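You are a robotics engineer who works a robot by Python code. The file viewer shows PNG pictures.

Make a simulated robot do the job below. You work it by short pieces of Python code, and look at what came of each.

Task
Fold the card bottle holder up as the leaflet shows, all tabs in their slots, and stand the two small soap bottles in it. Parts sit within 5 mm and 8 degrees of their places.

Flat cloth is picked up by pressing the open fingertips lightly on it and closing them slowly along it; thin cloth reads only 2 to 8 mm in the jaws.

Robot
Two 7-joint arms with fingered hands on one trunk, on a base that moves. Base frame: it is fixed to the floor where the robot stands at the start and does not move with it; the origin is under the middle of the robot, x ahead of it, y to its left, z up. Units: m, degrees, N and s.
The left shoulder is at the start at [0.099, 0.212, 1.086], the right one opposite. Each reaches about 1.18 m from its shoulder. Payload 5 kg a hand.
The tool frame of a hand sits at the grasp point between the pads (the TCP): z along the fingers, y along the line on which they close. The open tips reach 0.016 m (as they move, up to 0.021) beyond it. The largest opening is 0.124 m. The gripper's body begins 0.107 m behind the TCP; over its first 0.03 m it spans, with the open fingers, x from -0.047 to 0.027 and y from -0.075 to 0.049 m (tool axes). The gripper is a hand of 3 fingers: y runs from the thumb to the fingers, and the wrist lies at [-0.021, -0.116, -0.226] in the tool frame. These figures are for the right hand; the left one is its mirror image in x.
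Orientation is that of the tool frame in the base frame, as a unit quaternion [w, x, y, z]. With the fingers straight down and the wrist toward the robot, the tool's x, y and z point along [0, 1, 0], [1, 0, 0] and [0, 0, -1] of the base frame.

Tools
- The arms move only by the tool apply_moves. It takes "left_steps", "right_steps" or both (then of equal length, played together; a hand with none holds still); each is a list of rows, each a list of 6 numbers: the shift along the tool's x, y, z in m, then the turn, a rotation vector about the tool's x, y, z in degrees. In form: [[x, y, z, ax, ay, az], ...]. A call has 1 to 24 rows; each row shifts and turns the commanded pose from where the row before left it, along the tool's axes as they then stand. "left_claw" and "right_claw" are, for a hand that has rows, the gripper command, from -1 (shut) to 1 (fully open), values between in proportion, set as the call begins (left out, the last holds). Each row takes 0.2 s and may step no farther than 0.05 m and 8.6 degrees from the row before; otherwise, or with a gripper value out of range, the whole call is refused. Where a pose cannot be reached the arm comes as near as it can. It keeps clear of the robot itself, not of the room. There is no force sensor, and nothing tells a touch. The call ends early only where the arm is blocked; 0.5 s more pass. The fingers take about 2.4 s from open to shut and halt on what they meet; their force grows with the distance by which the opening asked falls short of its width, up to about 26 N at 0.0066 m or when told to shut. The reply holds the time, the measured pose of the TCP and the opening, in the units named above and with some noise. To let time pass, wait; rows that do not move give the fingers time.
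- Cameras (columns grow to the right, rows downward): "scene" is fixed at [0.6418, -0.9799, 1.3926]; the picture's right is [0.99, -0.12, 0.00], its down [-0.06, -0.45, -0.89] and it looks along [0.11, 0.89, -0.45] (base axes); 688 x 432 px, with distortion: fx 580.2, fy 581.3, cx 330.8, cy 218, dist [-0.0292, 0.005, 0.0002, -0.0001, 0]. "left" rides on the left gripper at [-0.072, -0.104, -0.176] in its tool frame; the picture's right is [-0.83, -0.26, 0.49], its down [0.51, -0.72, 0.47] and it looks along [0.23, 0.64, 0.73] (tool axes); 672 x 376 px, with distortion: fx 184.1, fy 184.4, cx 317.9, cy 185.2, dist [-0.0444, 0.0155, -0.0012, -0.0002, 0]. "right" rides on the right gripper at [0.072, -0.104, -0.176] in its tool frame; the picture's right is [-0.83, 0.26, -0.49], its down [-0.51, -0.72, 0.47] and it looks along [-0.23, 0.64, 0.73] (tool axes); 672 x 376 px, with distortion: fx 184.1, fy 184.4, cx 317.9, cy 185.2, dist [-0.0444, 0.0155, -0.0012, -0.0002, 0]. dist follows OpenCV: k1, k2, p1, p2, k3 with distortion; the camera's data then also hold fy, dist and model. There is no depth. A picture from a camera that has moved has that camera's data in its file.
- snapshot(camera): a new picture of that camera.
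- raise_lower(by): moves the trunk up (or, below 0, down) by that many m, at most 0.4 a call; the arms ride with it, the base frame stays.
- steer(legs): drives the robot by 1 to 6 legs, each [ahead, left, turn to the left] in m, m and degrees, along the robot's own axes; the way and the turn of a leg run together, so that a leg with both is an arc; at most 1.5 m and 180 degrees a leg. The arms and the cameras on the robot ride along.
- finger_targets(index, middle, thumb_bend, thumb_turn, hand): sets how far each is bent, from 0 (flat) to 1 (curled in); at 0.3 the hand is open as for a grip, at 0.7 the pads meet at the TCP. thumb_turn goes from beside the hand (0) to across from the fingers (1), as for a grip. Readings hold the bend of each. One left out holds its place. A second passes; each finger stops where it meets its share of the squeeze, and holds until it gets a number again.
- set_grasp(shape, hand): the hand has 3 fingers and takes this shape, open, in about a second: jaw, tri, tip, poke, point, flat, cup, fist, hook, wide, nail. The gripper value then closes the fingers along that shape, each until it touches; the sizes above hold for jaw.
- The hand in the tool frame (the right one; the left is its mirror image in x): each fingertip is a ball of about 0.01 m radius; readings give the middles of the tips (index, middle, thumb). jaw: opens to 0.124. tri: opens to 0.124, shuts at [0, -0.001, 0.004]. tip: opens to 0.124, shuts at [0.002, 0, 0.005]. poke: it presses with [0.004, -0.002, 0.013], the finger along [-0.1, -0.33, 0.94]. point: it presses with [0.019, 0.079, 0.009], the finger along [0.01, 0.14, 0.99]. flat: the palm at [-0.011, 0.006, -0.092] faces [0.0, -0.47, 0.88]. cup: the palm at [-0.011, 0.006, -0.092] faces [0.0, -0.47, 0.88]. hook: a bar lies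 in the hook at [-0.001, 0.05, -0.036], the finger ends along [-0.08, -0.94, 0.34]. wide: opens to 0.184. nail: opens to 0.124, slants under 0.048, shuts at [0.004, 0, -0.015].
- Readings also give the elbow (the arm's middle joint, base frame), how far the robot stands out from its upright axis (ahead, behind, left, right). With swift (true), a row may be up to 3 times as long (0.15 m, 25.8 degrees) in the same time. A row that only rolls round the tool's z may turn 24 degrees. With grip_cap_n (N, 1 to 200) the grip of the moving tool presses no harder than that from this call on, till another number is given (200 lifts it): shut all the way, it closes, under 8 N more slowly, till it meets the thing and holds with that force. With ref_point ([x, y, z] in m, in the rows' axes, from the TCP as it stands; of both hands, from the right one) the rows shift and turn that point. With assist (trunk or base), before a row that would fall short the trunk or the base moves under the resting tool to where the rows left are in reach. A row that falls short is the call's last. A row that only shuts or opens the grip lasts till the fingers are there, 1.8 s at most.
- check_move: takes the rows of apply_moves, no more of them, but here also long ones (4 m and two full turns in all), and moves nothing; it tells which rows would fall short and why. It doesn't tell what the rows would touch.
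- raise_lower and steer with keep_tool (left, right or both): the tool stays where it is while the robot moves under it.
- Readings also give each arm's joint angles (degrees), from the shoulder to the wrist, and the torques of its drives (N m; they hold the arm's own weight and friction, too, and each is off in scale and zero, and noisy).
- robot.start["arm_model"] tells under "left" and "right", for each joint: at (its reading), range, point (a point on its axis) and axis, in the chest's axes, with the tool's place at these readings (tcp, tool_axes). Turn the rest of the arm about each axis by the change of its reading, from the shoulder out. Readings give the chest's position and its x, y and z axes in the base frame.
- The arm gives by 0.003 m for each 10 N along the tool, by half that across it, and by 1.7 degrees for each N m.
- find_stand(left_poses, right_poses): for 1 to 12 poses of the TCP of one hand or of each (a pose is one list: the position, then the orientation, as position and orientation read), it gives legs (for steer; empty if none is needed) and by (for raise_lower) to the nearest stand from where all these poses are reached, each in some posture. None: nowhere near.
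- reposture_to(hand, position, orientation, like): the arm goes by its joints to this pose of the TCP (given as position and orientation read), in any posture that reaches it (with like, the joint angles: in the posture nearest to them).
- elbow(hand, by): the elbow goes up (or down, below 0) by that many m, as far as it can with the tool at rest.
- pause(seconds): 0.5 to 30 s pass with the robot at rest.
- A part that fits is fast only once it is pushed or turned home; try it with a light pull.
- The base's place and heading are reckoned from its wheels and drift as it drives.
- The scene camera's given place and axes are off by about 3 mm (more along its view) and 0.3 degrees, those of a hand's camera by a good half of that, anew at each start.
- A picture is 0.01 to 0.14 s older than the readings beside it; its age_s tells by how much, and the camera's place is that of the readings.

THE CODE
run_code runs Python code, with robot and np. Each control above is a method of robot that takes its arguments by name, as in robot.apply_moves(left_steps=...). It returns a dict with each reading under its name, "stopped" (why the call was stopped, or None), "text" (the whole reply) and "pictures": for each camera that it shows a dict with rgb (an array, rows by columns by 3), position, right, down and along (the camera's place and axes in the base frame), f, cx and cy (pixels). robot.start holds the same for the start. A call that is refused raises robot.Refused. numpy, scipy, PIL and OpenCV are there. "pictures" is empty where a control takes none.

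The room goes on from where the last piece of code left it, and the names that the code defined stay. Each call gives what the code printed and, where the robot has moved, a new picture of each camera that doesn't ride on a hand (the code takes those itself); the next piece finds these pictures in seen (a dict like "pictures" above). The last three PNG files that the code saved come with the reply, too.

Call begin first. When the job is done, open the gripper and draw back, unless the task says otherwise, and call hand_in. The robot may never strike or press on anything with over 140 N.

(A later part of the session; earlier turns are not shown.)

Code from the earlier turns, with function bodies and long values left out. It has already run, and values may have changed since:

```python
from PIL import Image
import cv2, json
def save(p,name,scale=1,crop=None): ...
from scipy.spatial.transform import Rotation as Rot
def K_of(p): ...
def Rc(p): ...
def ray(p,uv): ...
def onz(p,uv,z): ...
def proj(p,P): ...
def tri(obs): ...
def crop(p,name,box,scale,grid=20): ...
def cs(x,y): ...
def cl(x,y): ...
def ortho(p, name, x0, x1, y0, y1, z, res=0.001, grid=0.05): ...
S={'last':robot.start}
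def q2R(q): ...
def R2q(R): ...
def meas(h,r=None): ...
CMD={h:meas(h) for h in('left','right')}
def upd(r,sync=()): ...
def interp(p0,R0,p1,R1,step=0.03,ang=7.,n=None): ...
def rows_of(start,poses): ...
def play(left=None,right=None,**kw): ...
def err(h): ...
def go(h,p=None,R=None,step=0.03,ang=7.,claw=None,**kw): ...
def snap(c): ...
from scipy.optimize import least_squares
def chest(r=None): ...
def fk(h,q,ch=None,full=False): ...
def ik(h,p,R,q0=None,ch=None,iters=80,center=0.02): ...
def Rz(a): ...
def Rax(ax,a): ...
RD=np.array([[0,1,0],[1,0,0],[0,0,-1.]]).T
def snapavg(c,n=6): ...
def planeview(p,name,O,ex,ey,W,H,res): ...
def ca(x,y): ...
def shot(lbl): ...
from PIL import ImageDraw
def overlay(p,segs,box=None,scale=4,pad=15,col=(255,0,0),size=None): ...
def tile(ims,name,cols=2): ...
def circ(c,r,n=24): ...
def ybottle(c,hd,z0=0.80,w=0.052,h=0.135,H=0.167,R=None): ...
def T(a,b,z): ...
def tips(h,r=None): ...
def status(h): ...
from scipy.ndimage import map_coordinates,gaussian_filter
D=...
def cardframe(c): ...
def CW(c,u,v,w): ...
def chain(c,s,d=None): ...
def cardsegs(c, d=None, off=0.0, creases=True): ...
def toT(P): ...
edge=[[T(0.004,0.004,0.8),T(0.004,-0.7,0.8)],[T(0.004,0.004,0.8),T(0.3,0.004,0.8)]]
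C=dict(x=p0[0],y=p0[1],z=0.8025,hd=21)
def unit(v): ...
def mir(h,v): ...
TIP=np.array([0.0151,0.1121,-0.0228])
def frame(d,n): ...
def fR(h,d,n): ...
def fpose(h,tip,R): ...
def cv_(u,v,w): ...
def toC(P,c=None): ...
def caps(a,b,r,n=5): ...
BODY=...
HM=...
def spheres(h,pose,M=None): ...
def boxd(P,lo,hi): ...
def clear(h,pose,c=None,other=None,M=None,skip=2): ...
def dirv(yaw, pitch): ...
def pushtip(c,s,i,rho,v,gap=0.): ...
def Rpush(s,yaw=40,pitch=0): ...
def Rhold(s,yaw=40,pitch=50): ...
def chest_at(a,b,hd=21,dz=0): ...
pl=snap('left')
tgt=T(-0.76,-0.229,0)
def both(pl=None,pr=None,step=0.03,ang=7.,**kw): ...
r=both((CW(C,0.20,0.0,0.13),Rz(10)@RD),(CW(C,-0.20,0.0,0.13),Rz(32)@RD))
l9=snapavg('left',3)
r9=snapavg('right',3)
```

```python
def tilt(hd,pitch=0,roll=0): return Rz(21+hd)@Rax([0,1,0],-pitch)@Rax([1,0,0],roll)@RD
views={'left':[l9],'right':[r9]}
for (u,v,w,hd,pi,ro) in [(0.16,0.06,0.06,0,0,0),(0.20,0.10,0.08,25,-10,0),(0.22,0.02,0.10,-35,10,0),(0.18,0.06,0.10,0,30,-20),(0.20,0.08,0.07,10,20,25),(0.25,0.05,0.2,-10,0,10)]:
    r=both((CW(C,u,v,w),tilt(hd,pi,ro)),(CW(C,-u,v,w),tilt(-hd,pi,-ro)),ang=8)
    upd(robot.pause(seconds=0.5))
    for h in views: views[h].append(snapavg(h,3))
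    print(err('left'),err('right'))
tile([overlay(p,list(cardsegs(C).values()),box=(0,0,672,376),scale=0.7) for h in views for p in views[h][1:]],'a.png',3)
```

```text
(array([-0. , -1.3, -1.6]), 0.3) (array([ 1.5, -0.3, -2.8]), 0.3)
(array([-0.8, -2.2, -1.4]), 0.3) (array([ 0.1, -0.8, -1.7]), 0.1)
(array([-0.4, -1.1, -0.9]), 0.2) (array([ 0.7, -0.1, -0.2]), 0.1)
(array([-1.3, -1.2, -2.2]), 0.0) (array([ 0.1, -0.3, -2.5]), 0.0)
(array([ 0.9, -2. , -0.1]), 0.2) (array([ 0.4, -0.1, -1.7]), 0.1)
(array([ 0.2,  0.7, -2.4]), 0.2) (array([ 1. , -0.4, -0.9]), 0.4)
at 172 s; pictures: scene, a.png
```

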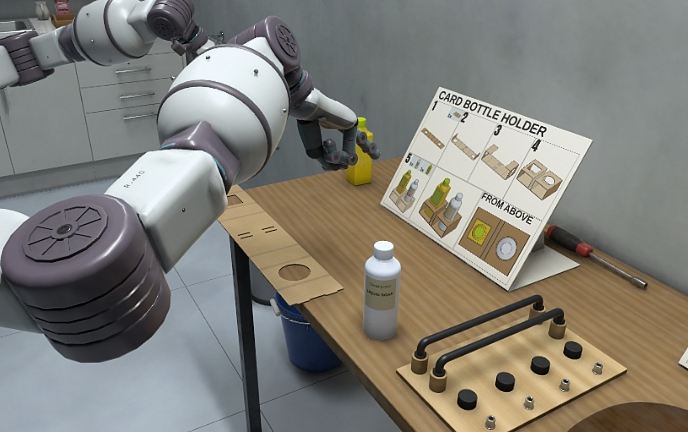

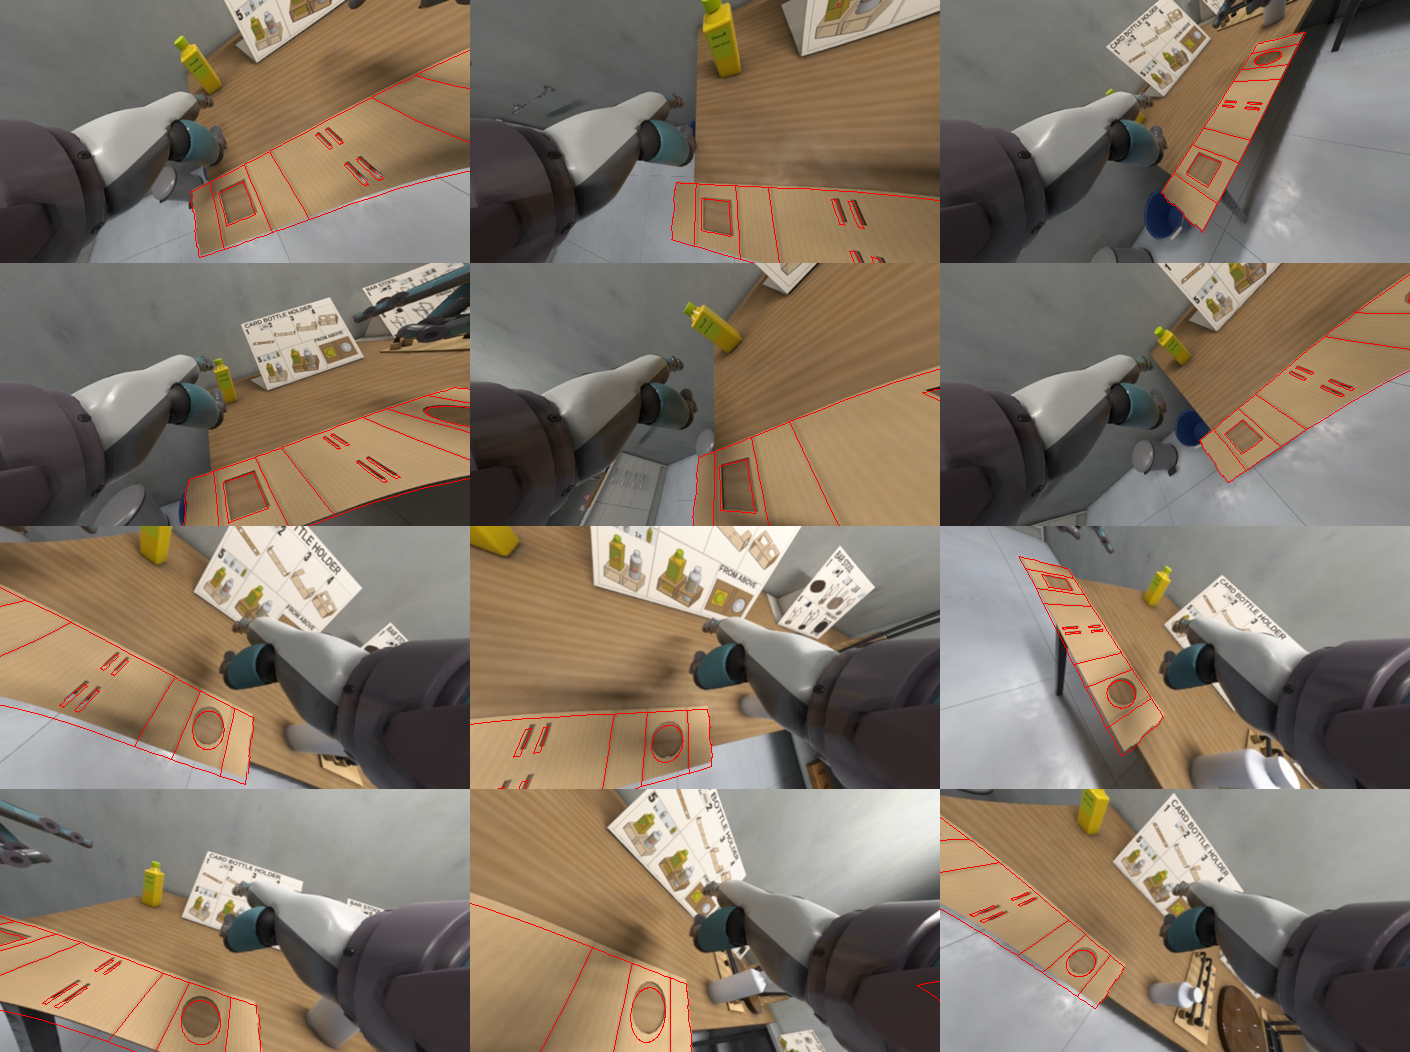

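```python
def camcorr(p,x):
    R=Rc(p);q=dict(p);q['position']=np.array(p['position'])+R@x[:3];R2=R@cv2.Rodrigues(np.array(x[3:6],float))[0]
    q['right'],q['down'],q['along']=R2.T;return q
def fproj(p,P):
    Q=(P-np.array(p['position']))@Rc(p);z=np.maximum(Q[:,2],1e-3)
    x=Q[:,0]/z;y=Q[:,1]/z;k1,k2,p1,p2,k3=p['dist'];r2=x*x+y*y;f=1+k1*r2+k2*r2*r2
    return np.stack([(x*f+2*p1*x*y+p2*(r2+2*x*x))*p['f']+p['cx'],(y*f+p1*(r2+2*y*y)+2*p2*x*y)*p['fy']+p['cy']],1)
def samples(segs,keys,spec):
    return np.array([segs[k][0]*(1-t)+segs[k][1]*t for k,t in spec])
def mkspec(segs,keys,sp=0.006):
    out=[]
    for k in keys:
        n=max(1,int(np.linalg.norm(segs[k][1]-segs[k][0])/sp));out+=[(k,(i+0.5)/n) for i in range(n)]
    return out
def search(p,segs,spec,rad,mask=None,minc=3.):
    P=samples(segs,None,spec);Tg=np.array([unit(segs[k][1]-segs[k][0]) for k,t in spec])
    uv=fproj(p,P);tg=fproj(p,P+Tg*0.001)-uv;tg/=np.linalg.norm(tg,axis=1)[:,None]+1e-9;n=np.stack([-tg[:,1],tg[:,0]],1)
    H,W=p['rgb'].shape[:2]
    ok=(uv[:,0]>4)&(uv[:,0]<W-5)&(uv[:,1]>4)&(uv[:,1]<H-5)&(((P-p['position'])@np.array(p['along']))>0.02)
    if mask is not None: ok&=~mask[np.clip(uv[:,1].astype(int),0,H-1),np.clip(uv[:,0].astype(int),0,W-1)]
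    im=np.sqrt(p['rgb'].astype(float))*16
    ss=np.arange(-rad-1,rad+1.01,0.25);pr=0
    for tt in(-1.5,0,1.5):
        g=uv[:,None]+ss[None,:,None]*n[:,None]+tt*tg[:,None]
        pr=pr+np.stack([map_coordinates(im[...,ch],[g[...,1],g[...,0]],order=1,mode='nearest') for ch in range(3)],-1)/3
    from scipy.ndimage import gaussian_filter1d
    gr=np.linalg.norm(gaussian_filter1d(pr,2.5,axis=1,order=1),axis=2)*4
    val=gaussian_filter1d(pr.mean(2),6,axis=1,order=2)*16*8
    isv=np.array([k.startswith('crease') for k,t in spec]);sc=np.where(isv[:,None],val,gr)
    sc=sc*np.exp(-0.5*(ss/(rad*1.2))**2)[None]
    j=sc[:,4:-4].argmax(1)+4;best=sc[np.arange(len(j)),j];ok&=(best>minc)&(j>4)&(j<len(ss)-5)
    return ok,uv+ss[j][:,None]*n,n
hm=np.zeros((376,672),np.uint8);cv2.fillPoly(hm,[np.array([(0,160),(100,170),(200,140),(270,122),(325,135),(328,200),(358,255),(358,312),(320,305),(240,262),(160,330),(120,376),(0,376)])],1)
hm2=np.zeros((376,672),np.uint8);cv2.fillPoly(hm2,[np.array([(0,160),(100,170),(200,140),(270,122),(312,135),(330,200),(328,245),(240,245),(160,330),(120,376),(0,376)])],1)
MASK={'left':hm2>0,'right':np.roll(hm2[:,::-1],-2,axis=1)>0}
MASK['right']=np.zeros((376,672),bool);MASK['right'][:,:636]=(hm2>0)[:,:636][:,::-1];MASK['right'][150:,600:]=True
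dk=['B','W','T','F','tab','hw','su','sw','sv','sl','tl','rr','sq']
VL=[(h,p) for h in views for p in views[h]]
x=np.r_[C['x'],C['y'],C['z'],np.radians(C['hd']),[D[k] for k in dk],np.zeros(12),np.zeros(6*len(VL))];x0=x.copy()
sig=np.r_[.02,.02,.0007,.05,[.003]*len(dk),([.002]*3+[.004]*3)*2,([.0005]*3+[.0015]*3)*len(VL)]
def unpack(x):
    c=dict(x=x[0],y=x[1],z=x[2],hd=np.degrees(x[3]));d=dict(D);d.update(zip(dk,x[4:4+len(dk)]));o=4+len(dk)
    cams=[camcorr(p,x[o+(0 if h=='left' else 6):][:6]+x[o+12+6*i:][:6]) for i,(h,p) in enumerate(VL)]
    return c,d,cams
for rad,full in((10,0),(6,0),(3,1),(2,1),(2,1)):
    c,d,cams=unpack(x);segs=cardsegs(c,d)
    keys=[k for k in segs if full or not k.startswith(('slot','crease'))]
    spec=mkspec(segs,keys)
    obs=[search(p,segs,spec,rad,MASK[h]) for p,(h,_) in zip(cams,VL)]
    def res(x):
        c,d,cams=unpack(x);P=samples(cardsegs(c,d),None,spec)
        r_=np.concatenate([((fproj(p,P[ok])-uv[ok])*n[ok]).sum(1) for p,(ok,uv,n) in zip(cams,obs)])/0.5
        r_=np.sign(r_)*np.sqrt(np.log1p(r_*r_))
        return np.r_[r_*0.4,(x-x0)/sig]
    sol=least_squares(res,x,x_scale=sig,max_nfev=8);x=sol.x
    print(rad,sum(o[0].sum() for o in obs),np.median(np.abs(sol.fun[:-len(x)]))/0.4*0.5)
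c,d,cams=unpack(x);print(c,{k:round(v*1000,1) for k,v in d.items()});o=4+len(dk);print(x[o:o+6],x[o+6:o+12]);print(x[o+12:].reshape(-1,6)*1000)
```

```text
10 2414 0.1325693583159543
6 2470 0.09025810856006354
3 3916 0.12516510959307323
2 3967 0.05742996384982767
2 3967 0.03181677727487242
{'x': np.float64(0.6287109569918476), 'y': np.float64(0.1348010913858003), 'z': np.float64(0.8030308989962333), 'hd': np.float64(21.215401241141826)} {'B': np.float64(88.0), 'W': np.float64(54.9), 'T': np.float64(80.5), 'F': np.float64(53.1), 'tab': np.float64(2.9), 'hw': np.float64(55.2), 'su': np.float64(8.0), 'sw': np.float64(4.7), 'sv': np.float64(28.0), 'sl': np.float64(27.9), 'tl': np.float64(24.0), 'rr': np.float64(30.5), 'sq': np.float64(28.0), 'th': 2.5}
[-0.0017 -0.0002  0.001  -0.0024 -0.0015 -0.0002] [ 0.0008  0.002  -0.0026 -0.0017 -0.0012  0.0005]
[[-0.1035  0.1703  0.6993 -0.8116 -1.3568  0.839 ]
 [-0.0858  0.2485 -0.4124 -1.0149  0.1755 -0.3952]
 [-0.1782  0.012   0.166   0.0833 -0.7462  0.3341]
 [ 0.2281  0.1696 -0.0304 -0.4054  0.7567 -0.0096]
 [ 0.1044 -0.0929 -0.1979  0.1134  0.113  -0.9216]
 [-0.0834 -0.3344  0.0681  0.7176 -0.1585  0.1034]
 [ 0.0093 -0.1879 -0.2298  0.9764  1.0056  0.0276]
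 [ 0.0085  0.4777  0.4098 -0.7602 -0.1615 -1.2308]
 [ 0.6589  0.4662  0.294  -0.6283  1.4605 -0.7155]
 [-0.2564 -0.4854 -0.2128  0.5262 -0.6762  0.931 ]
 [ 0.0412  0.0887  0.0758 -0.7364  0.7092  0.6384]
 [ 0.2782 -0.3266  0.09    0.6205  1.1451 -0.2143]
 [-0.4285  0.1971 -0.4228 -0.2418 -0.8758 -0.1252]
 [-0.2504 -0.2951 -0.3944  0.9751 -1.7653  0.7876]]
at 172 s; pictures: none, as the robot has not moved
```

```python
CAL={'left':x[o:o+6].copy(),'right':x[o+6:o+12].copy()}
D.update(B=0.088,W=0.055,T=0.080,F=0.053,tab=0.003,hw=0.055,su=0.008,sw=0.0047,sv=0.028,sl=0.028,tl=0.024,rr=0.0305,sq=0.028,th=0.0025)
C=dict(x=0.6287,y=0.1348,z=0.8028,hd=21.2)
TO=np.array([0.513,0.3356,0]);edge=[[T(0.002,0.004,0.8),T(0.002,-0.7,0.8)],[T(0.002,0.004,0.8),T(0.3,0.004,0.8)]]
def cam(h,n=2): return camcorr(snapavg(h,n),CAL[h])
def tipC(h): return toC(tips(h)[0])
def st(h):
    r=S['last'];print(h,'tip',(tipC(h)*1000).round(1),'cmdtip',(toC(CMD[h][0]+CMD[h][1]@mir(h,TIP))*1000).round(1),'rot',err(h)[1],'fing',r[h+'_fingertips'][0],'tq',r[h+'_joint torques'])
RH=Rhold(1,35,55);RP=Rpush(1,45,0)
hp=fpose('right',CW(C,0.178,0.042,0.0105),RH)
for a in(0,45,90,120,135):
    c=dict(C,l3=a);pp=fpose('left',pushtip(c,1,2,0.038,0),RP);print(a,clear('left',pp,c,hp),clear('right',hp,c))
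r=both(fpose('left',CW(C,0.36,-0.08,0.10),RP),fpose('right',CW(C,0.10,0.02,0.10),RH),ang=8)
r=both(fpose('left',CW(C,0.34,-0.06,-0.03),RP),fpose('right',CW(C,0.178,0.042,0.03),RH),step=0.02)
st('left');st('right');print(r['left_joint angles'],r['right_joint angles'])
def look(c=None,name='a.png',hs=('left','right'),size=(700,700),scene=False,extra=[]):
    c=c or C;ps_={h:cam(h) for h in hs}
    if scene: ps_['scene']=snap('scene')
    S['views']=ps_
    sg=list(cardsegs(c,off=0).values())+extra
    tile([overlay(p,sg,size=size) for p in ps_.values()],name,2);return ps_
pl=cam('left');pr=cam('right');tile([overlay(p,list(cardsegs(C).values()),box=(0,0,672,376),scale=2) for p in(pl,pr)],'a.png',1)
```

```text
0 {'table': 32.1, 'tiptable': 17.3, 'white': 631.8, 'card': -0.0, 'hand': 74.3} {'table': 15.7, 'tiptable': 2.5, 'white': 406.8, 'card': 12.9}
45 {'table': 34.8, 'tiptable': 22.4, 'white': 629.8, 'card': 10.4, 'hand': 70.0} {'table': 15.7, 'tiptable': 2.5, 'white': 406.8, 'card': 12.9}
90 {'table': 33.5, 'tiptable': 30.1, 'white': 606.8, 'card': 14.3, 'hand': 51.9} {'table': 15.7, 'tiptable': 2.5, 'white': 406.8, 'card': 12.9}
120 {'table': 31.1, 'tiptable': 31.3, 'white': 586.1, 'card': 11.0, 'hand': 33.8} {'table': 15.7, 'tiptable': 2.5, 'white': 406.8, 'card': 12.9}
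135 {'table': 27.5, 'tiptable': 27.9, 'white': 576.1, 'card': 9.0, 'hand': 25.3} {'table': 15.7, 'tiptable': 2.5, 'white': 406.8, 'card': 6.4}
left tip [341.5 -59.5 -30.6] cmdtip [340. -60. -30.] rot 0.2 fing [-0.0152, 0.1122, -0.0232] tq [13.16, 13.66, 7.85, 14.02, 0.9, 1.15, 0.02]
right tip [178.9  40.7  28. ] cmdtip [178.  42.  30.] rot 0.3 fing [0.0152, 0.1116, -0.0223] tq [44.07, -0.06, 18.71, 1.95, -0.9, 1.02, 0.24]
[28.5, 25.1, 21.5, 105.3, 107.1, -64.9, 18.7] [117.9, 23.7, -82.6, 100.4, 62.6, -74.9, 43.0]
at 179 s; pictures: scene, a.png
```

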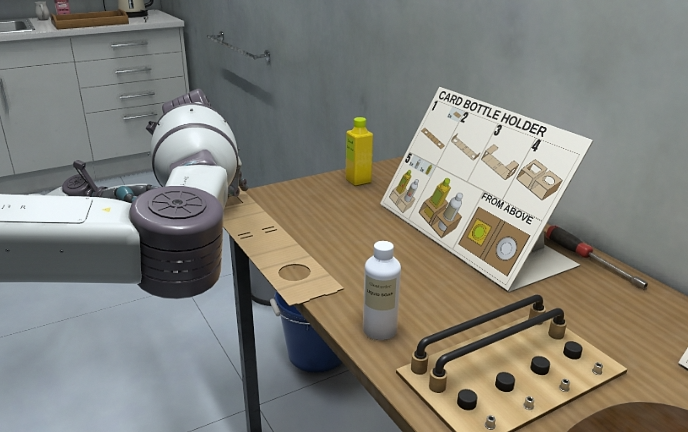

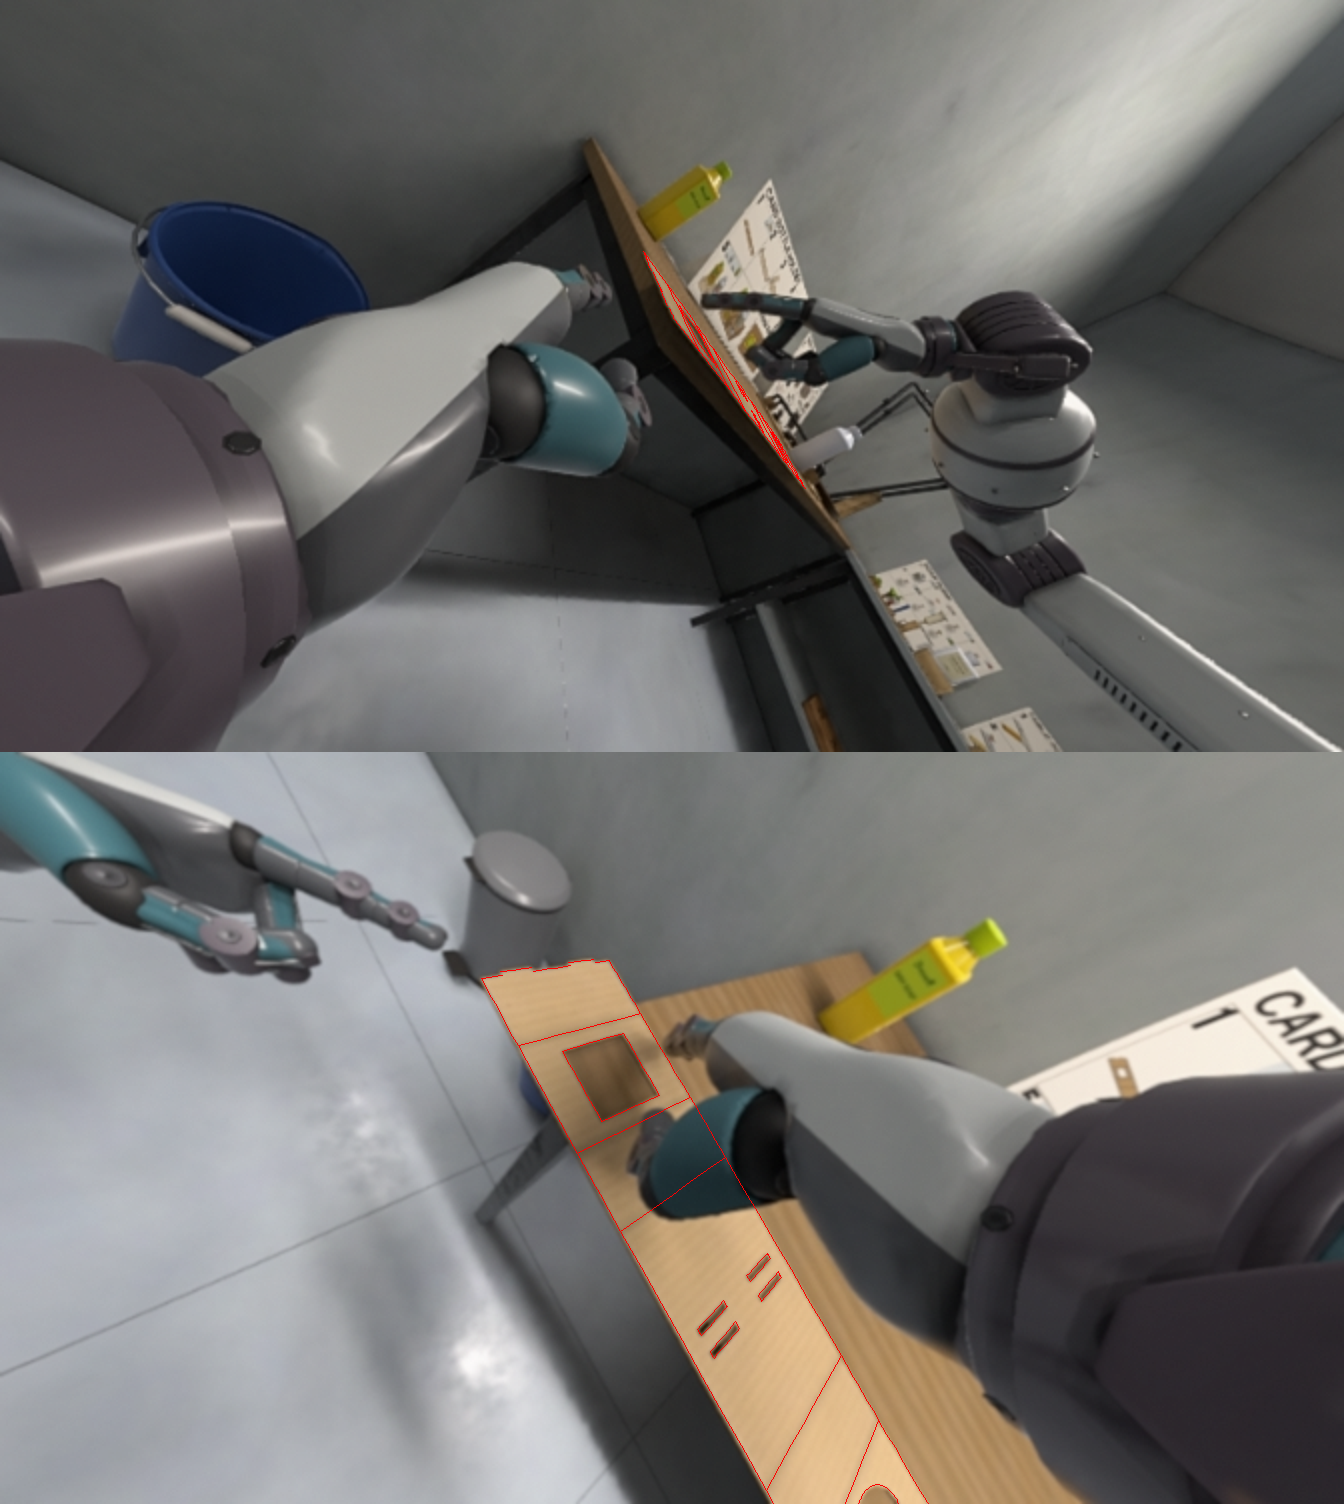

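```python
def ft(h,tipc,R=None,step=0.01,ang=7.,**kw):
    R=CMD[h][1] if R is None else R
    return go(h,*fpose(h,CW(C,*tipc),R),step=step,ang=ang,**kw)
for w in(0.016,0.012,0.009,0.006):
    ft('right',(0.178,0.043,w));st('right')
ft('left',(0.262,-0.01,-0.025));st('left')
```

```text
right tip [178.6  42.1  16.2] cmdtip [178.  43.  16.] rot 0.2 fing [0.0152, 0.1116, -0.0223] tq [44.04, 0.18, 19.44, 1.57, -0.65, 1.11, 0.23]
right tip [178.1  41.7  11.3] cmdtip [178.  43.  12.] rot 0.2 fing [0.0152, 0.1116, -0.0223] tq [45.81, -0.22, 18.91, 2.05, -0.6, 1.17, 0.29]
right tip [178.   41.2   8.7] cmdtip [178.  43.   9.] rot 0.2 fing [0.0154, 0.1121, -0.0231] tq [43.4, -0.17, 18.64, 1.67, -0.65, 1.03, 0.29]
right tip [177.7  43.5   7. ] cmdtip [178.  43.   6.] rot 0.5 fing [0.014, 0.1125, -0.0216] tq [41.52, -0.32, 17.26, 2.21, -0.18, 0.44, 0.23]
left tip [261.9  -9.1 -25.7] cmdtip [262. -10. -25.] rot 0.2 fing [-0.0152, 0.1122, -0.0232] tq [17.59, 11.42, 7.66, 13.55, 0.9, 1.16, -0.07]
at 185 s; pictures: scene
```

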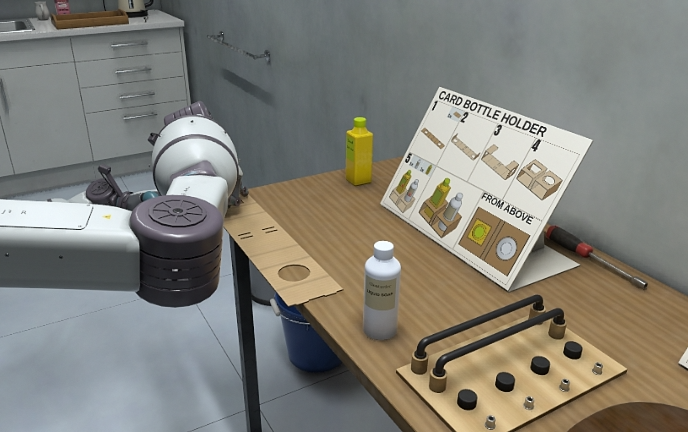

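```python
ft('right',(0.178,0.042,0.004));st('right')
def arc(h,s,i,a0,a1,rho,v,c=None,da=6,R=None,gap=0.,v1=None,R1=None):
    c=dict(c or C);k=('l' if s>0 else 'r')+str(i+1);R=CMD[h][1] if R is None else R
    n=max(1,int(np.ceil(abs(a1-a0)/da)));ps_=[]
    for j in range(1,n+1):
        t=j/n;c[k]=a0+(a1-a0)*t
        Rj=R if R1 is None else R@Rot.from_rotvec(Rot.from_matrix(R.T@R1).as_rotvec()*t).as_matrix()
        ps_.append(fpose(h,pushtip(c,s,i,rho,v if v1 is None else v+(v1-v)*t,gap),Rj))
    return ps_
def show(c=None,hs=('left','right'),name='a.png',size=(700,700),keys=None,pad=15,scene=False):
    c=c or C;ps_={h:cam(h) for h in hs};S['views']=ps_
    sg=cardsegs(c);sg=[v for k,v in sg.items() if keys is None or keys(k)]
    ims=[overlay(p,sg,size=size,pad=pad) for p in ps_.values()]
    if scene: ims.append(overlay(snap('scene'),sg,size=size,pad=pad))
    tile(ims,name,2)
LK=lambda k:k.startswith(('l','holel','endl','creasel'))
RK=lambda k:k.startswith(('r','holer','endr','creaser'))
play(left=arc('left',1,2,-15,45,0.040,-0.005,gap=-0.002));st('left');st('right')
show(dict(C,l3=45),keys=LK)
```

```text
right tip [181.5  48.1   9. ] cmdtip [178.  42.   4.] rot 0.2 fing [0.0149, 0.1182, -0.0288] tq [43.62, -1.23, 18.71, 2.02, -0.59, 0.93, 0.3]
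left tip [252.7  -7.8  18.4] cmdtip [259.1  -5.   20.5] rot 0.3 fing [-0.0142, 0.1081, -0.0176] tq [18.88, 11.35, 7.5, 13.95, 0.96, 1.3, -0.14]
right tip [187.6  57.2  20.4] cmdtip [178.  42.   4.] rot 0.1 fing [0.0147, 0.1273, -0.0416] tq [43.86, -1.97, 18.34, 2.09, -0.6, 0.86, 0.28]
at 189 s; pictures: scene, a.png
```

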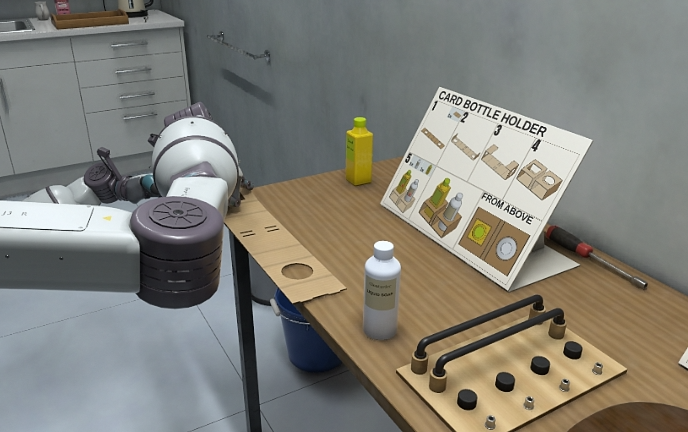

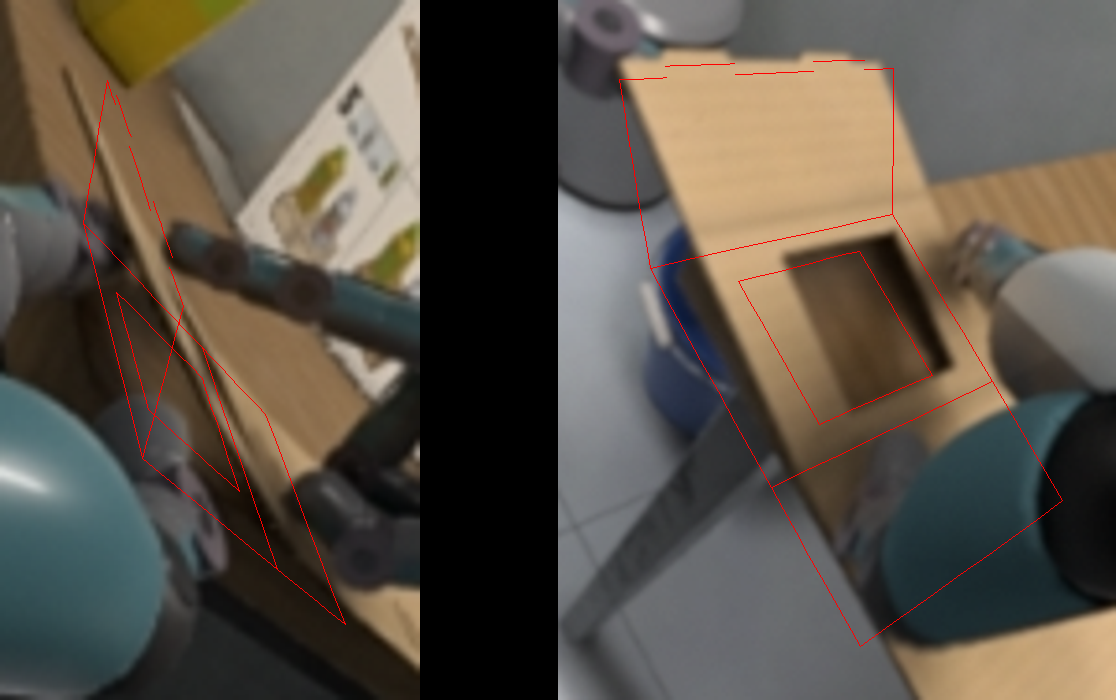

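```python
print(S['last']['right_bend'],S['last']['left_bend'])
ft('left',(0.275,-0.005,0.0));ft('left',(0.28,-0.005,-0.03));st('left');st('right')
ft('right',(0.178,0.042,0.05));st('right');print(S['last']['right_bend'],S['last']['left_bend'])
show(C,keys=LK)
```

```text
[0.0, 1.0, 0.86, 0.95] [0.07, 1.0, 0.94, 0.95]
left tip [279.1  -3.4 -28.7] cmdtip [280.  -5. -30.] rot 0.2 fing [-0.0154, 0.1128, -0.0227] tq [18.87, 12.82, 7.27, 13.85, 0.92, 1.1, -0.08]
right tip [189.9  60.4  25.1] cmdtip [178.  42.   4.] rot 0.1 fing [0.0144, 0.1304, -0.0472] tq [45.14, -1.44, 17.9, 1.44, -0.59, 0.95, 0.31]
right tip [191.   57.8  71.2] cmdtip [178.  42.  50.] rot 0.1 fing [0.0144, 0.1304, -0.0472] tq [45.1, -1.18, 18.89, 1.97, -0.73, 0.93, 0.25]
[0.0, 1.0, 0.93, 0.95] [0.05, 1.0, 0.94, 0.95]
at 193 s; pictures: scene, a.png
```

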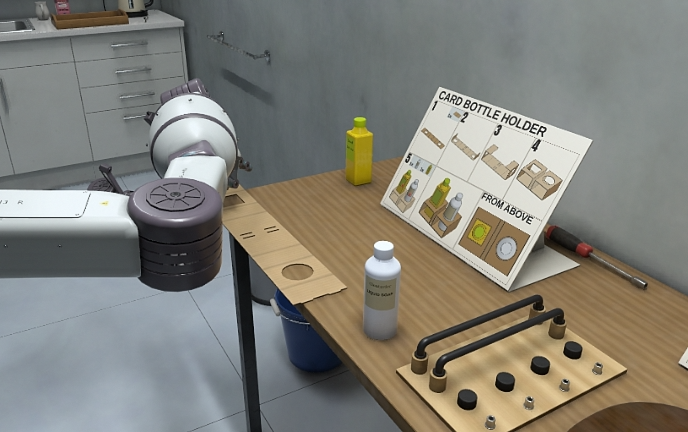

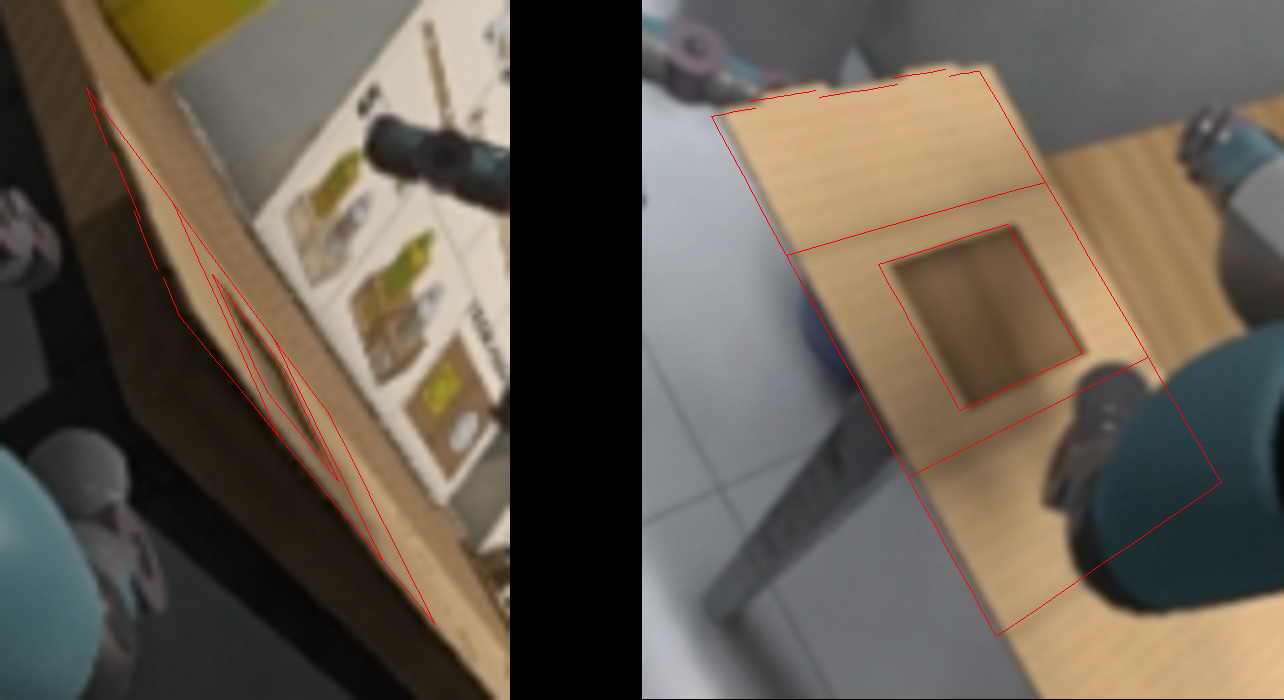

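```python
from scipy.ndimage import gaussian_filter1d
def panels(c):
    O,R=cardframe(c);U,V,Wv=R[:,1],R[:,0],R[:,2];O=O-Wv*D['th']/2
    if 'pitch' in c:
        Q=Rax(V,c['pitch']);U=Q@U;Wv=Q@Wv
    out={'b':(O-D['B']*U,U,V,Wv,2*D['B'])}
    for s in(1,-1):
        for i,(p,e,n,L) in enumerate(chain(c,s)):
            out[('l' if s>0 else 'r')+str(i+1)]=(O+s*p[0]*U+p[1]*Wv,s*e[0]*U+e[1]*Wv,V,s*n[0]*U+n[1]*Wv,L)
    return out
def outline(k):
    # 2D segments (t,v) with the material on a known side: (p0,p1,outward normal)
    hw=D['hw'];L={'b':2*D['B'],'1':D['W'],'2':D['T'],'3':D['F']}[k[-1]]
    o=[((0,-hw),(L,-hw),(0,-1)),((0,hw),(L,hw),(0,1))]
    def rect(t,v,a,b): return [((t-a,v-b),(t+a,v-b),(0,1)),((t-a,v+b),(t+a,v+b),(0,-1)),((t-a,v-b),(t-a,v+b),(1,0)),((t+a,v-b),(t+a,v+b),(-1,0))]
    if k=='b':
        for su in(-1,1):
            for sv in(-1,1):o+=rect(D['B']+su*D['su'],sv*D['sv'],D['sw']/2,D['sl']/2)
    if k=='l2':o+=rect(L/2,0,D['sq'],D['sq'])
    if k=='r2':
        a=np.linspace(0,2*np.pi,25)
        for a0,a1 in zip(a,a[1:]):o.append(((L/2+D['rr']*np.cos(a0),D['rr']*np.sin(a0)),(L/2+D['rr']*np.cos(a1),D['rr']*np.sin(a1)),(-np.cos((a0+a1)/2),-np.sin((a0+a1)/2))))
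    if k[-1]=='3':
        vs=[-hw,-D['sv']-D['tl']/2,-D['sv']+D['tl']/2,D['sv']-D['tl']/2,D['sv']+D['tl']/2,hw]
        for j in range(5):
            t=L+(D['tab'] if j%2 else 0);o.append(((t,vs[j]),(t,vs[j+1]),(1,0)))
    return o
def mksamp(sp=0.005):
    Z={}
    for k in('b','l1','l2','l3','r1','r2','r3'):
        rows=[]
        for a,b,m in outline(k):
            a=np.array(a);b=np.array(b);n=max(1,int(np.linalg.norm(b-a)/sp))
            for i in range(n):rows.append(np.r_[a+(b-a)*(i+.5)/n,unit(b-a),m])
        Z[k]=np.array(rows)
    return Z
SAMP=mksamp()
def pts3(c,keys):
    pn=panels(c);P=[];Tg=[];M=[];N=[];K=[]
    for k in keys:
        O,e,V,n,L=pn[k];z=SAMP[k];B_=np.array([e,V])
        P.append(O+z[:,:2]@B_);Tg.append(z[:,2:4]@B_);M.append(z[:,4:6]@B_);N.append(np.tile(n,(len(z),1)));K+=[k]*len(z)
    return np.vstack(P),np.vstack(Tg),np.vstack(M),np.vstack(N),np.array(K)
def hidden(c,eye,P,K=None,sph=None):
    hid=np.zeros(len(P),bool);d=P-eye
    for k,(O,e,V,n,L) in panels(c).items():
        t=((O-eye)@n)/(d@n+1e-12);X=eye+d*t[:,None]-O;a=X@e;b=X@V
        ins=(t>0)&(t<0.985)&(a>-0.002)&(a<L+0.002)&(np.abs(b)<D['hw']+0.002)
        if k=='l2':ins&=~((np.abs(a-L/2)<D['sq']-0.003)&(np.abs(b)<D['sq']-0.003))
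        if k=='r2':ins&=~(np.hypot(a-L/2,b)<D['rr']-0.003)
        if K is not None: ins&=K!=k
        hid|=ins
    if sph is not None:
        Cn,r=sph;L=np.linalg.norm(d,axis=1);dn=d/L[:,None];t=dn@(Cn-eye).T
        dist2=((Cn-eye)**2).sum(1)[None]-t*t
        hid|=((dist2<(r[None]+0.004)**2)&(t>0.03)&(t<L[:,None]+0.005)).any(1)
    return hid
def handsph(h):
    f=np.array(S['last'][h+'_fingertips']);m=lambda v:mir(h,v)
    M=caps(f[0],m((0.010,0.047,-0.092)),0.012,8)+caps(f[1],m((-0.015,0.047,-0.092)),0.013,6)+caps(f[2],m((0,-0.045,-0.06)),0.014)+caps(m((0,-0.04,-0.11)),m((0,-0.045,-0.06)),0.018,4)+caps(m((-0.015,0.047,-0.092)),m((-0.015,0.035,-0.027)),0.012)
    M=np.array(M+[list(m(b[:3]))+[b[3]] for b in BODY[:-1]]);p,R=meas(h);return M[:,:3]@R.T+p,M[:,3]
def cam(h,n=2):
    p=camcorr(snapavg(h,n),CAL[h]);a=handsph('left');b=handsph('right');p['sph']=(np.vstack([a[0],b[0]]),np.r_[a[1],b[1]]);return p
def fit(c,vs,free,keys=('b','l1','l2','l3','r1','r2','r3'),rads=(8,5,3,2),minc=3.,verbose=True,sigs={}):
    c=dict(c);sg=np.array([sigs.get(k,{'x':.01,'y':.01,'z':.001,'hd':4}.get(k,15.)) for k in free]);x0=np.array([c.get(k,0.) for k in free],float);x=x0.copy();h=D['th']/2
    for rad in rads:
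        c.update(zip(free,x));P,Tg,M,N,K=pts3(c,keys);obs=[]
        for p in vs:
            eye=np.array(p['position']);sgn=np.sign(((eye-P)*N).sum(1));side=((eye-P)*M).sum(1)>0
            A=P+N*(sgn*h)[:,None];Bq=P+N*(np.where(side,-sgn,sgn)*h)[:,None]
            uv=(fproj(p,A)+fproj(p,Bq))/2;tg=fproj(p,P+Tg*0.001)-fproj(p,P);tg/=np.linalg.norm(tg,axis=1)[:,None]+1e-9;n=np.stack([-tg[:,1],tg[:,0]],1)
            H,W=p['rgb'].shape[:2]
            ok=(uv[:,0]>4)&(uv[:,0]<W-5)&(uv[:,1]>4)&(uv[:,1]<H-5)&((P-eye)@np.array(p['along'])>0.02)&~hidden(c,eye,P,K,p.get('sph'))
            if rad>3: ok&=~((K=='b')&(np.abs(toC(P,c)[:,1])<0.05))
            im=np.sqrt(p['rgb'].astype(float))*16;ss=np.arange(-rad-2,rad+2.01,0.25);pr=0
            for tt in(-1.5,0,1.5):
                g=uv[:,None]+ss[None,:,None]*n[:,None]+tt*tg[:,None]
                pr=pr+np.stack([map_coordinates(im[...,ch],[g[...,1],g[...,0]],order=1,mode='nearest') for ch in range(3)],-1)/3
            sc=np.linalg.norm(gaussian_filter1d(pr,2.5,axis=1,order=1),axis=2)*4*np.exp(-0.5*(ss/(rad*1.2+1))**2)[None]
            j=sc[:,4:-4].argmax(1)+4;ok&=(sc[np.arange(len(j)),j]>minc)&(j>4)&(j<len(ss)-5)
            obs.append((ok,uv+ss[j][:,None]*n,n,sgn,side))
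        def res(x,raw=False):
            cc=dict(c);cc.update(zip(free,x));P,_,_,N,_=pts3(cc,keys);out=[]
            for p,(ok,uv,n,sgn,side) in zip(vs,obs):
                a=((fproj(p,(P+N*(sgn*h)[:,None])[ok])-uv[ok])*n[ok]).sum(1);b=((fproj(p,(P+N*(np.where(side,-sgn,sgn)*h)[:,None])[ok])-uv[ok])*n[ok]).sum(1)
                out.append(np.where(np.abs(a)<np.abs(b),a,b))
            r_=np.concatenate(out)
            if raw:return r_
            r_=r_/max(0.5,rad/5);return np.r_[np.sign(r_)*np.sqrt(np.log1p(r_*r_))*0.5,(x-x0)/sg]
        x=least_squares(res,x,x_scale=sg,max_nfev=12).x
    c.update(zip(free,[float(v) for v in x]));r_=res(x,True)
    if verbose:print('fit',{k:round(c[k],4 if k in'xyz' else 1) for k in free},'n',len(r_),'med px %.2f'%np.median(np.abs(r_)),'inl %.2f'%np.mean(np.abs(r_)<0.8))
    return c
def draw(p,c,keys=('b','l1','l2','l3','r1','r2','r3'),size=(700,700),pad=12,box=None,lines=True):
    P,Tg,M,N,K=pts3(c,keys);eye=np.array(p['position']);H,W=p['rgb'].shape[:2]
    uv=fproj(p,P);vis=(P-eye)@np.array(p['along'])>0.02
    q=uv[vis&(uv[:,0]>-20)&(uv[:,0]<W+20)&(uv[:,1]>-20)&(uv[:,1]<H+20)]
    if box is None: box=[int(max(0,q[:,0].min()-pad)),int(max(0,q[:,1].min()-pad)),int(min(W,q[:,0].max()+pad)),int(min(H,q[:,1].max()+pad))] if len(q)>3 else [0,0,W,H]
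    sc=min(size[0]/(box[2]-box[0]),size[1]/(box[3]-box[1]))
    im=Image.fromarray(p['rgb']).crop(box);im=im.resize((int(im.width*sc),int(im.height*sc)),Image.BICUBIC);d=ImageDraw.Draw(im)
    if lines:
        sgn=np.sign(((eye-P)*N).sum(1));A=P+N*(sgn*D['th']/2)[:,None];vis&=~hidden(c,eye,P,K)
        a=(fproj(p,A-Tg*0.0012)+.5-box[:2])*sc;b=(fproj(p,A+Tg*0.0012)+.5-box[:2])*sc
        for i in np.where(vis)[0]:d.line([tuple(a[i]),tuple(b[i])],fill=(255,0,0))
    return im
upd(robot.set_grasp(shape='poke',hand='right'))
print(S['last']['right_fingertips'])
vs=[cam('right'),cam('left')]
C=fit(C,vs[:1],['x','y','hd','l1','l2','l3'])
tile([draw(p,C) for p in vs],'a.png')
```

```text
[[0.0035, 0.0051, 0.0048], [-0.0124, -0.0043, -0.0541], [0.0133, -0.0011, -0.0449]]
fit {'x': 0.6329, 'y': 0.1343, 'hd': 21.8, 'l1': 1.4, 'l2': 0.4, 'l3': 1.5} n 241 med px 0.20 inl 0.98
at 194 s; pictures: scene, a.png
```

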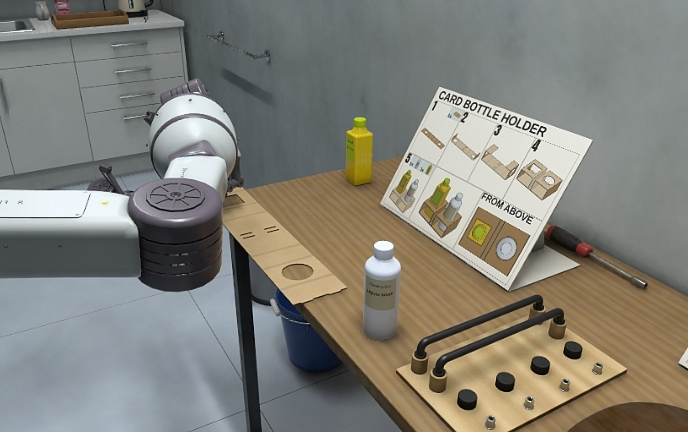

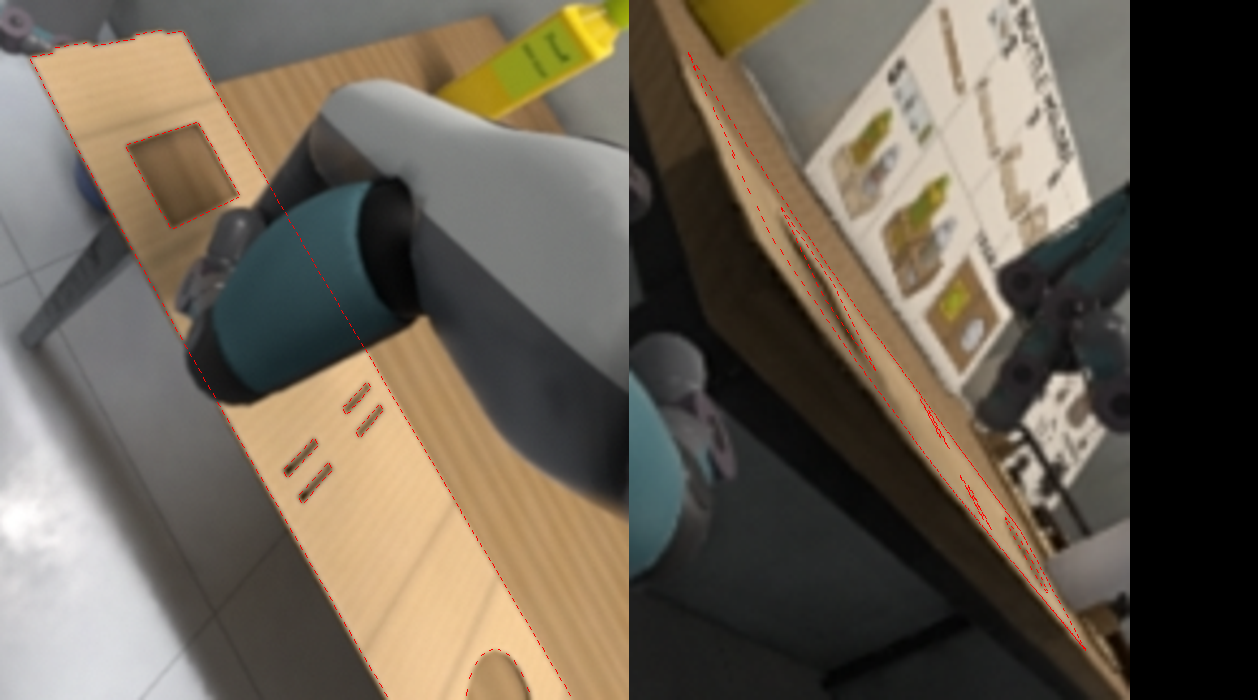

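```python
PTIP=np.array([0.0040,0.0025,0.0042])
HMP=np.array(caps(PTIP,(0.008,0.03,-0.042),0.0105,6)+caps((0.008,0.03,-0.042),(0.010,0.047,-0.092),0.012)+caps((-0.015,0.047,-0.092),(-0.015,0.045,-0.027),0.012)+caps((-0.015,0.045,-0.027),(-0.014,0.005,-0.028),0.012,3)
   +caps((0,-0.04,-0.11),(0,-0.055,-0.06),0.018,4)+caps((0,-0.055,-0.06),(0.005,-0.025,-0.033),0.014,3)+caps((0.005,-0.025,-0.033),(0.01,-0.003,-0.049),0.012,3)+BODY)
MODE={'left':'ext','right':'poke'}
def tipoff(h): return mir(h,{'ext':TIP,'poke':PTIP}[MODE[h]])
def fpose(h,tip,R): return (np.array(tip)-R@tipoff(h),R)
def spheres(h,pose,M=None):
    M={'ext':HM,'poke':HMP}[MODE[h]] if M is None else M
    return mir(h,M[:,:3])@pose[1].T+pose[0],M[:,3]
def st(h):
    r=S['last'];print(h,'tip',(tipC(h)*1000).round(1),'cmdtip',(toC(CMD[h][0]+CMD[h][1]@tipoff(h))*1000).round(1),'rot',err(h)[1],'fing',r[h+'_fingertips'][0],'tq',r[h+'_joint torques'])
def Rpoke(hd=0,lean=0,pitch=0): # lean>0: fingers point to the left; pitch>0: fingers point ahead
    return Rz(C['hd'])@Rax([1,0,0],lean)@Rax([0,1,0],-pitch)@Rz(hd)@RD
RH=Rpoke(0,25,10);print(RH[:,2]@Rz(C['hd']))
hp=fpose('right',CW(C,0.175,0.042,0.009),RH)
for a in(0,90,120,135):
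    c=dict(C,l3=a);pp=fpose('left',pushtip(c,1,2,0.038,0),RP);print(a,clear('left',pp,c,hp),clear('right',hp,c))
ft('right',(0.10,0.0,0.06),step=0.02)
ft('right',(0.175,0.042,0.03),RH,step=0.02);st('right')
for w in(0.014,0.010,0.007,0.005):
    ft('right',(0.175,0.042,w));st('right')
```

```text
[ 0.1736  0.4162 -0.8925]
0 {'table': 30.4, 'tiptable': 15.6, 'white': 630.0, 'card': 0.4, 'hand': 76.2} {'table': 20.2, 'tiptable': 1.3, 'white': 421.2, 'card': 15.3}
90 {'table': 34.7, 'tiptable': 34.1, 'white': 603.5, 'card': 14.3, 'hand': 48.1} {'table': 20.2, 'tiptable': 1.3, 'white': 421.2, 'card': 15.3}
120 {'table': 32.6, 'tiptable': 34.8, 'white': 582.7, 'card': 11.0, 'hand': 27.7} {'table': 20.2, 'tiptable': 1.3, 'white': 421.2, 'card': 15.3}
135 {'table': 29.3, 'tiptable': 31.1, 'white': 572.9, 'card': 8.8, 'hand': 17.8} {'table': 20.2, 'tiptable': 1.3, 'white': 421.2, 'card': 6.7}
right tip [176.6  39.2  30.2] cmdtip [175.  42.  30.] rot 0.3 fing [0.0057, 0.001, 0.0039] tq [45.0, -0.32, 18.74, 4.34, -1.34, 1.02, 0.21]
right tip [176.   40.2  14.2] cmdtip [175.  42.  14.] rot 0.3 fing [0.0057, 0.001, 0.0039] tq [44.07, -1.47, 18.48, 4.53, -1.42, 1.12, 0.23]
right tip [173.5  40.9  10. ] cmdtip [175.  42.  10.] rot 0.4 fing [0.003, 0.0017, 0.0048] tq [42.75, -0.4, 17.59, 3.62, -1.02, 0.61, 0.25]
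right tip [176.   40.1  11.3] cmdtip [175.  42.   7.] rot 0.2 fing [0.0043, 0.0018, 0.0042] tq [36.8, -0.95, 12.55, 3.68, 0.18, -0.05, -0.01]
right tip [174.9  39.7  10. ] cmdtip [175.  42.   5.] rot 0.2 fing [0.0048, 0.0012, 0.0041] tq [35.15, -0.14, 11.03, 3.79, 0.53, -0.42, -0.24]
at 200 s; pictures: scene
```

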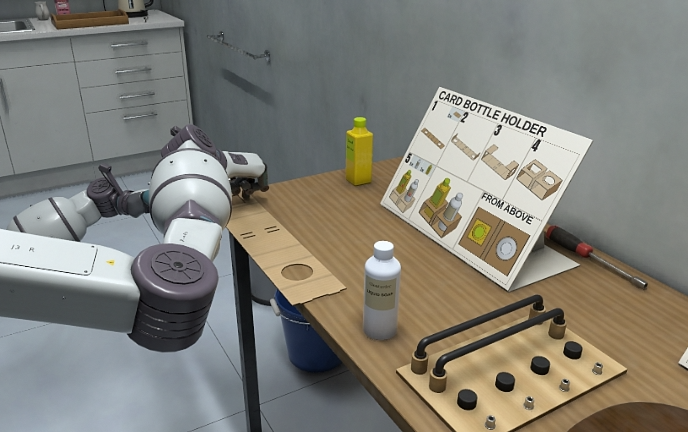

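```python
C.update(l1=0,l2=0,l3=0)
ft('left',(0.262,-0.005,-0.025))
play(left=arc('left',1,2,-15,45,0.040,-0.005,gap=-0.002));st('left');st('right')
vs=[cam('right'),cam('left')]
c=fit(dict(C,l3=40),vs,['x','y','hd','l1','l2','l3'])
tile([draw(p,c,keys=('l1','l2','l3')) for p in vs],'a.png')
```

```text
left tip [256.4  -8.5  16.6] cmdtip [259.1  -5.   20.5] rot 0.5 fing [-0.0117, 0.1077, -0.0192] tq [20.68, 11.87, 7.8, 13.99, 0.96, 1.6, -0.32]
right tip [173.2  39.5  10.5] cmdtip [175.  42.   5.] rot 0.2 fing [0.0048, 0.0002, 0.0042] tq [34.91, -1.62, 10.83, 3.41, 0.75, 0.06, -0.19]
fit {'x': 0.6413, 'y': 0.1352, 'hd': 24.0, 'l1': 0.3, 'l2': -0.3, 'l3': 39.9} n 412 med px 0.25 inl 0.86
at 204 s; pictures: scene, a.png
```

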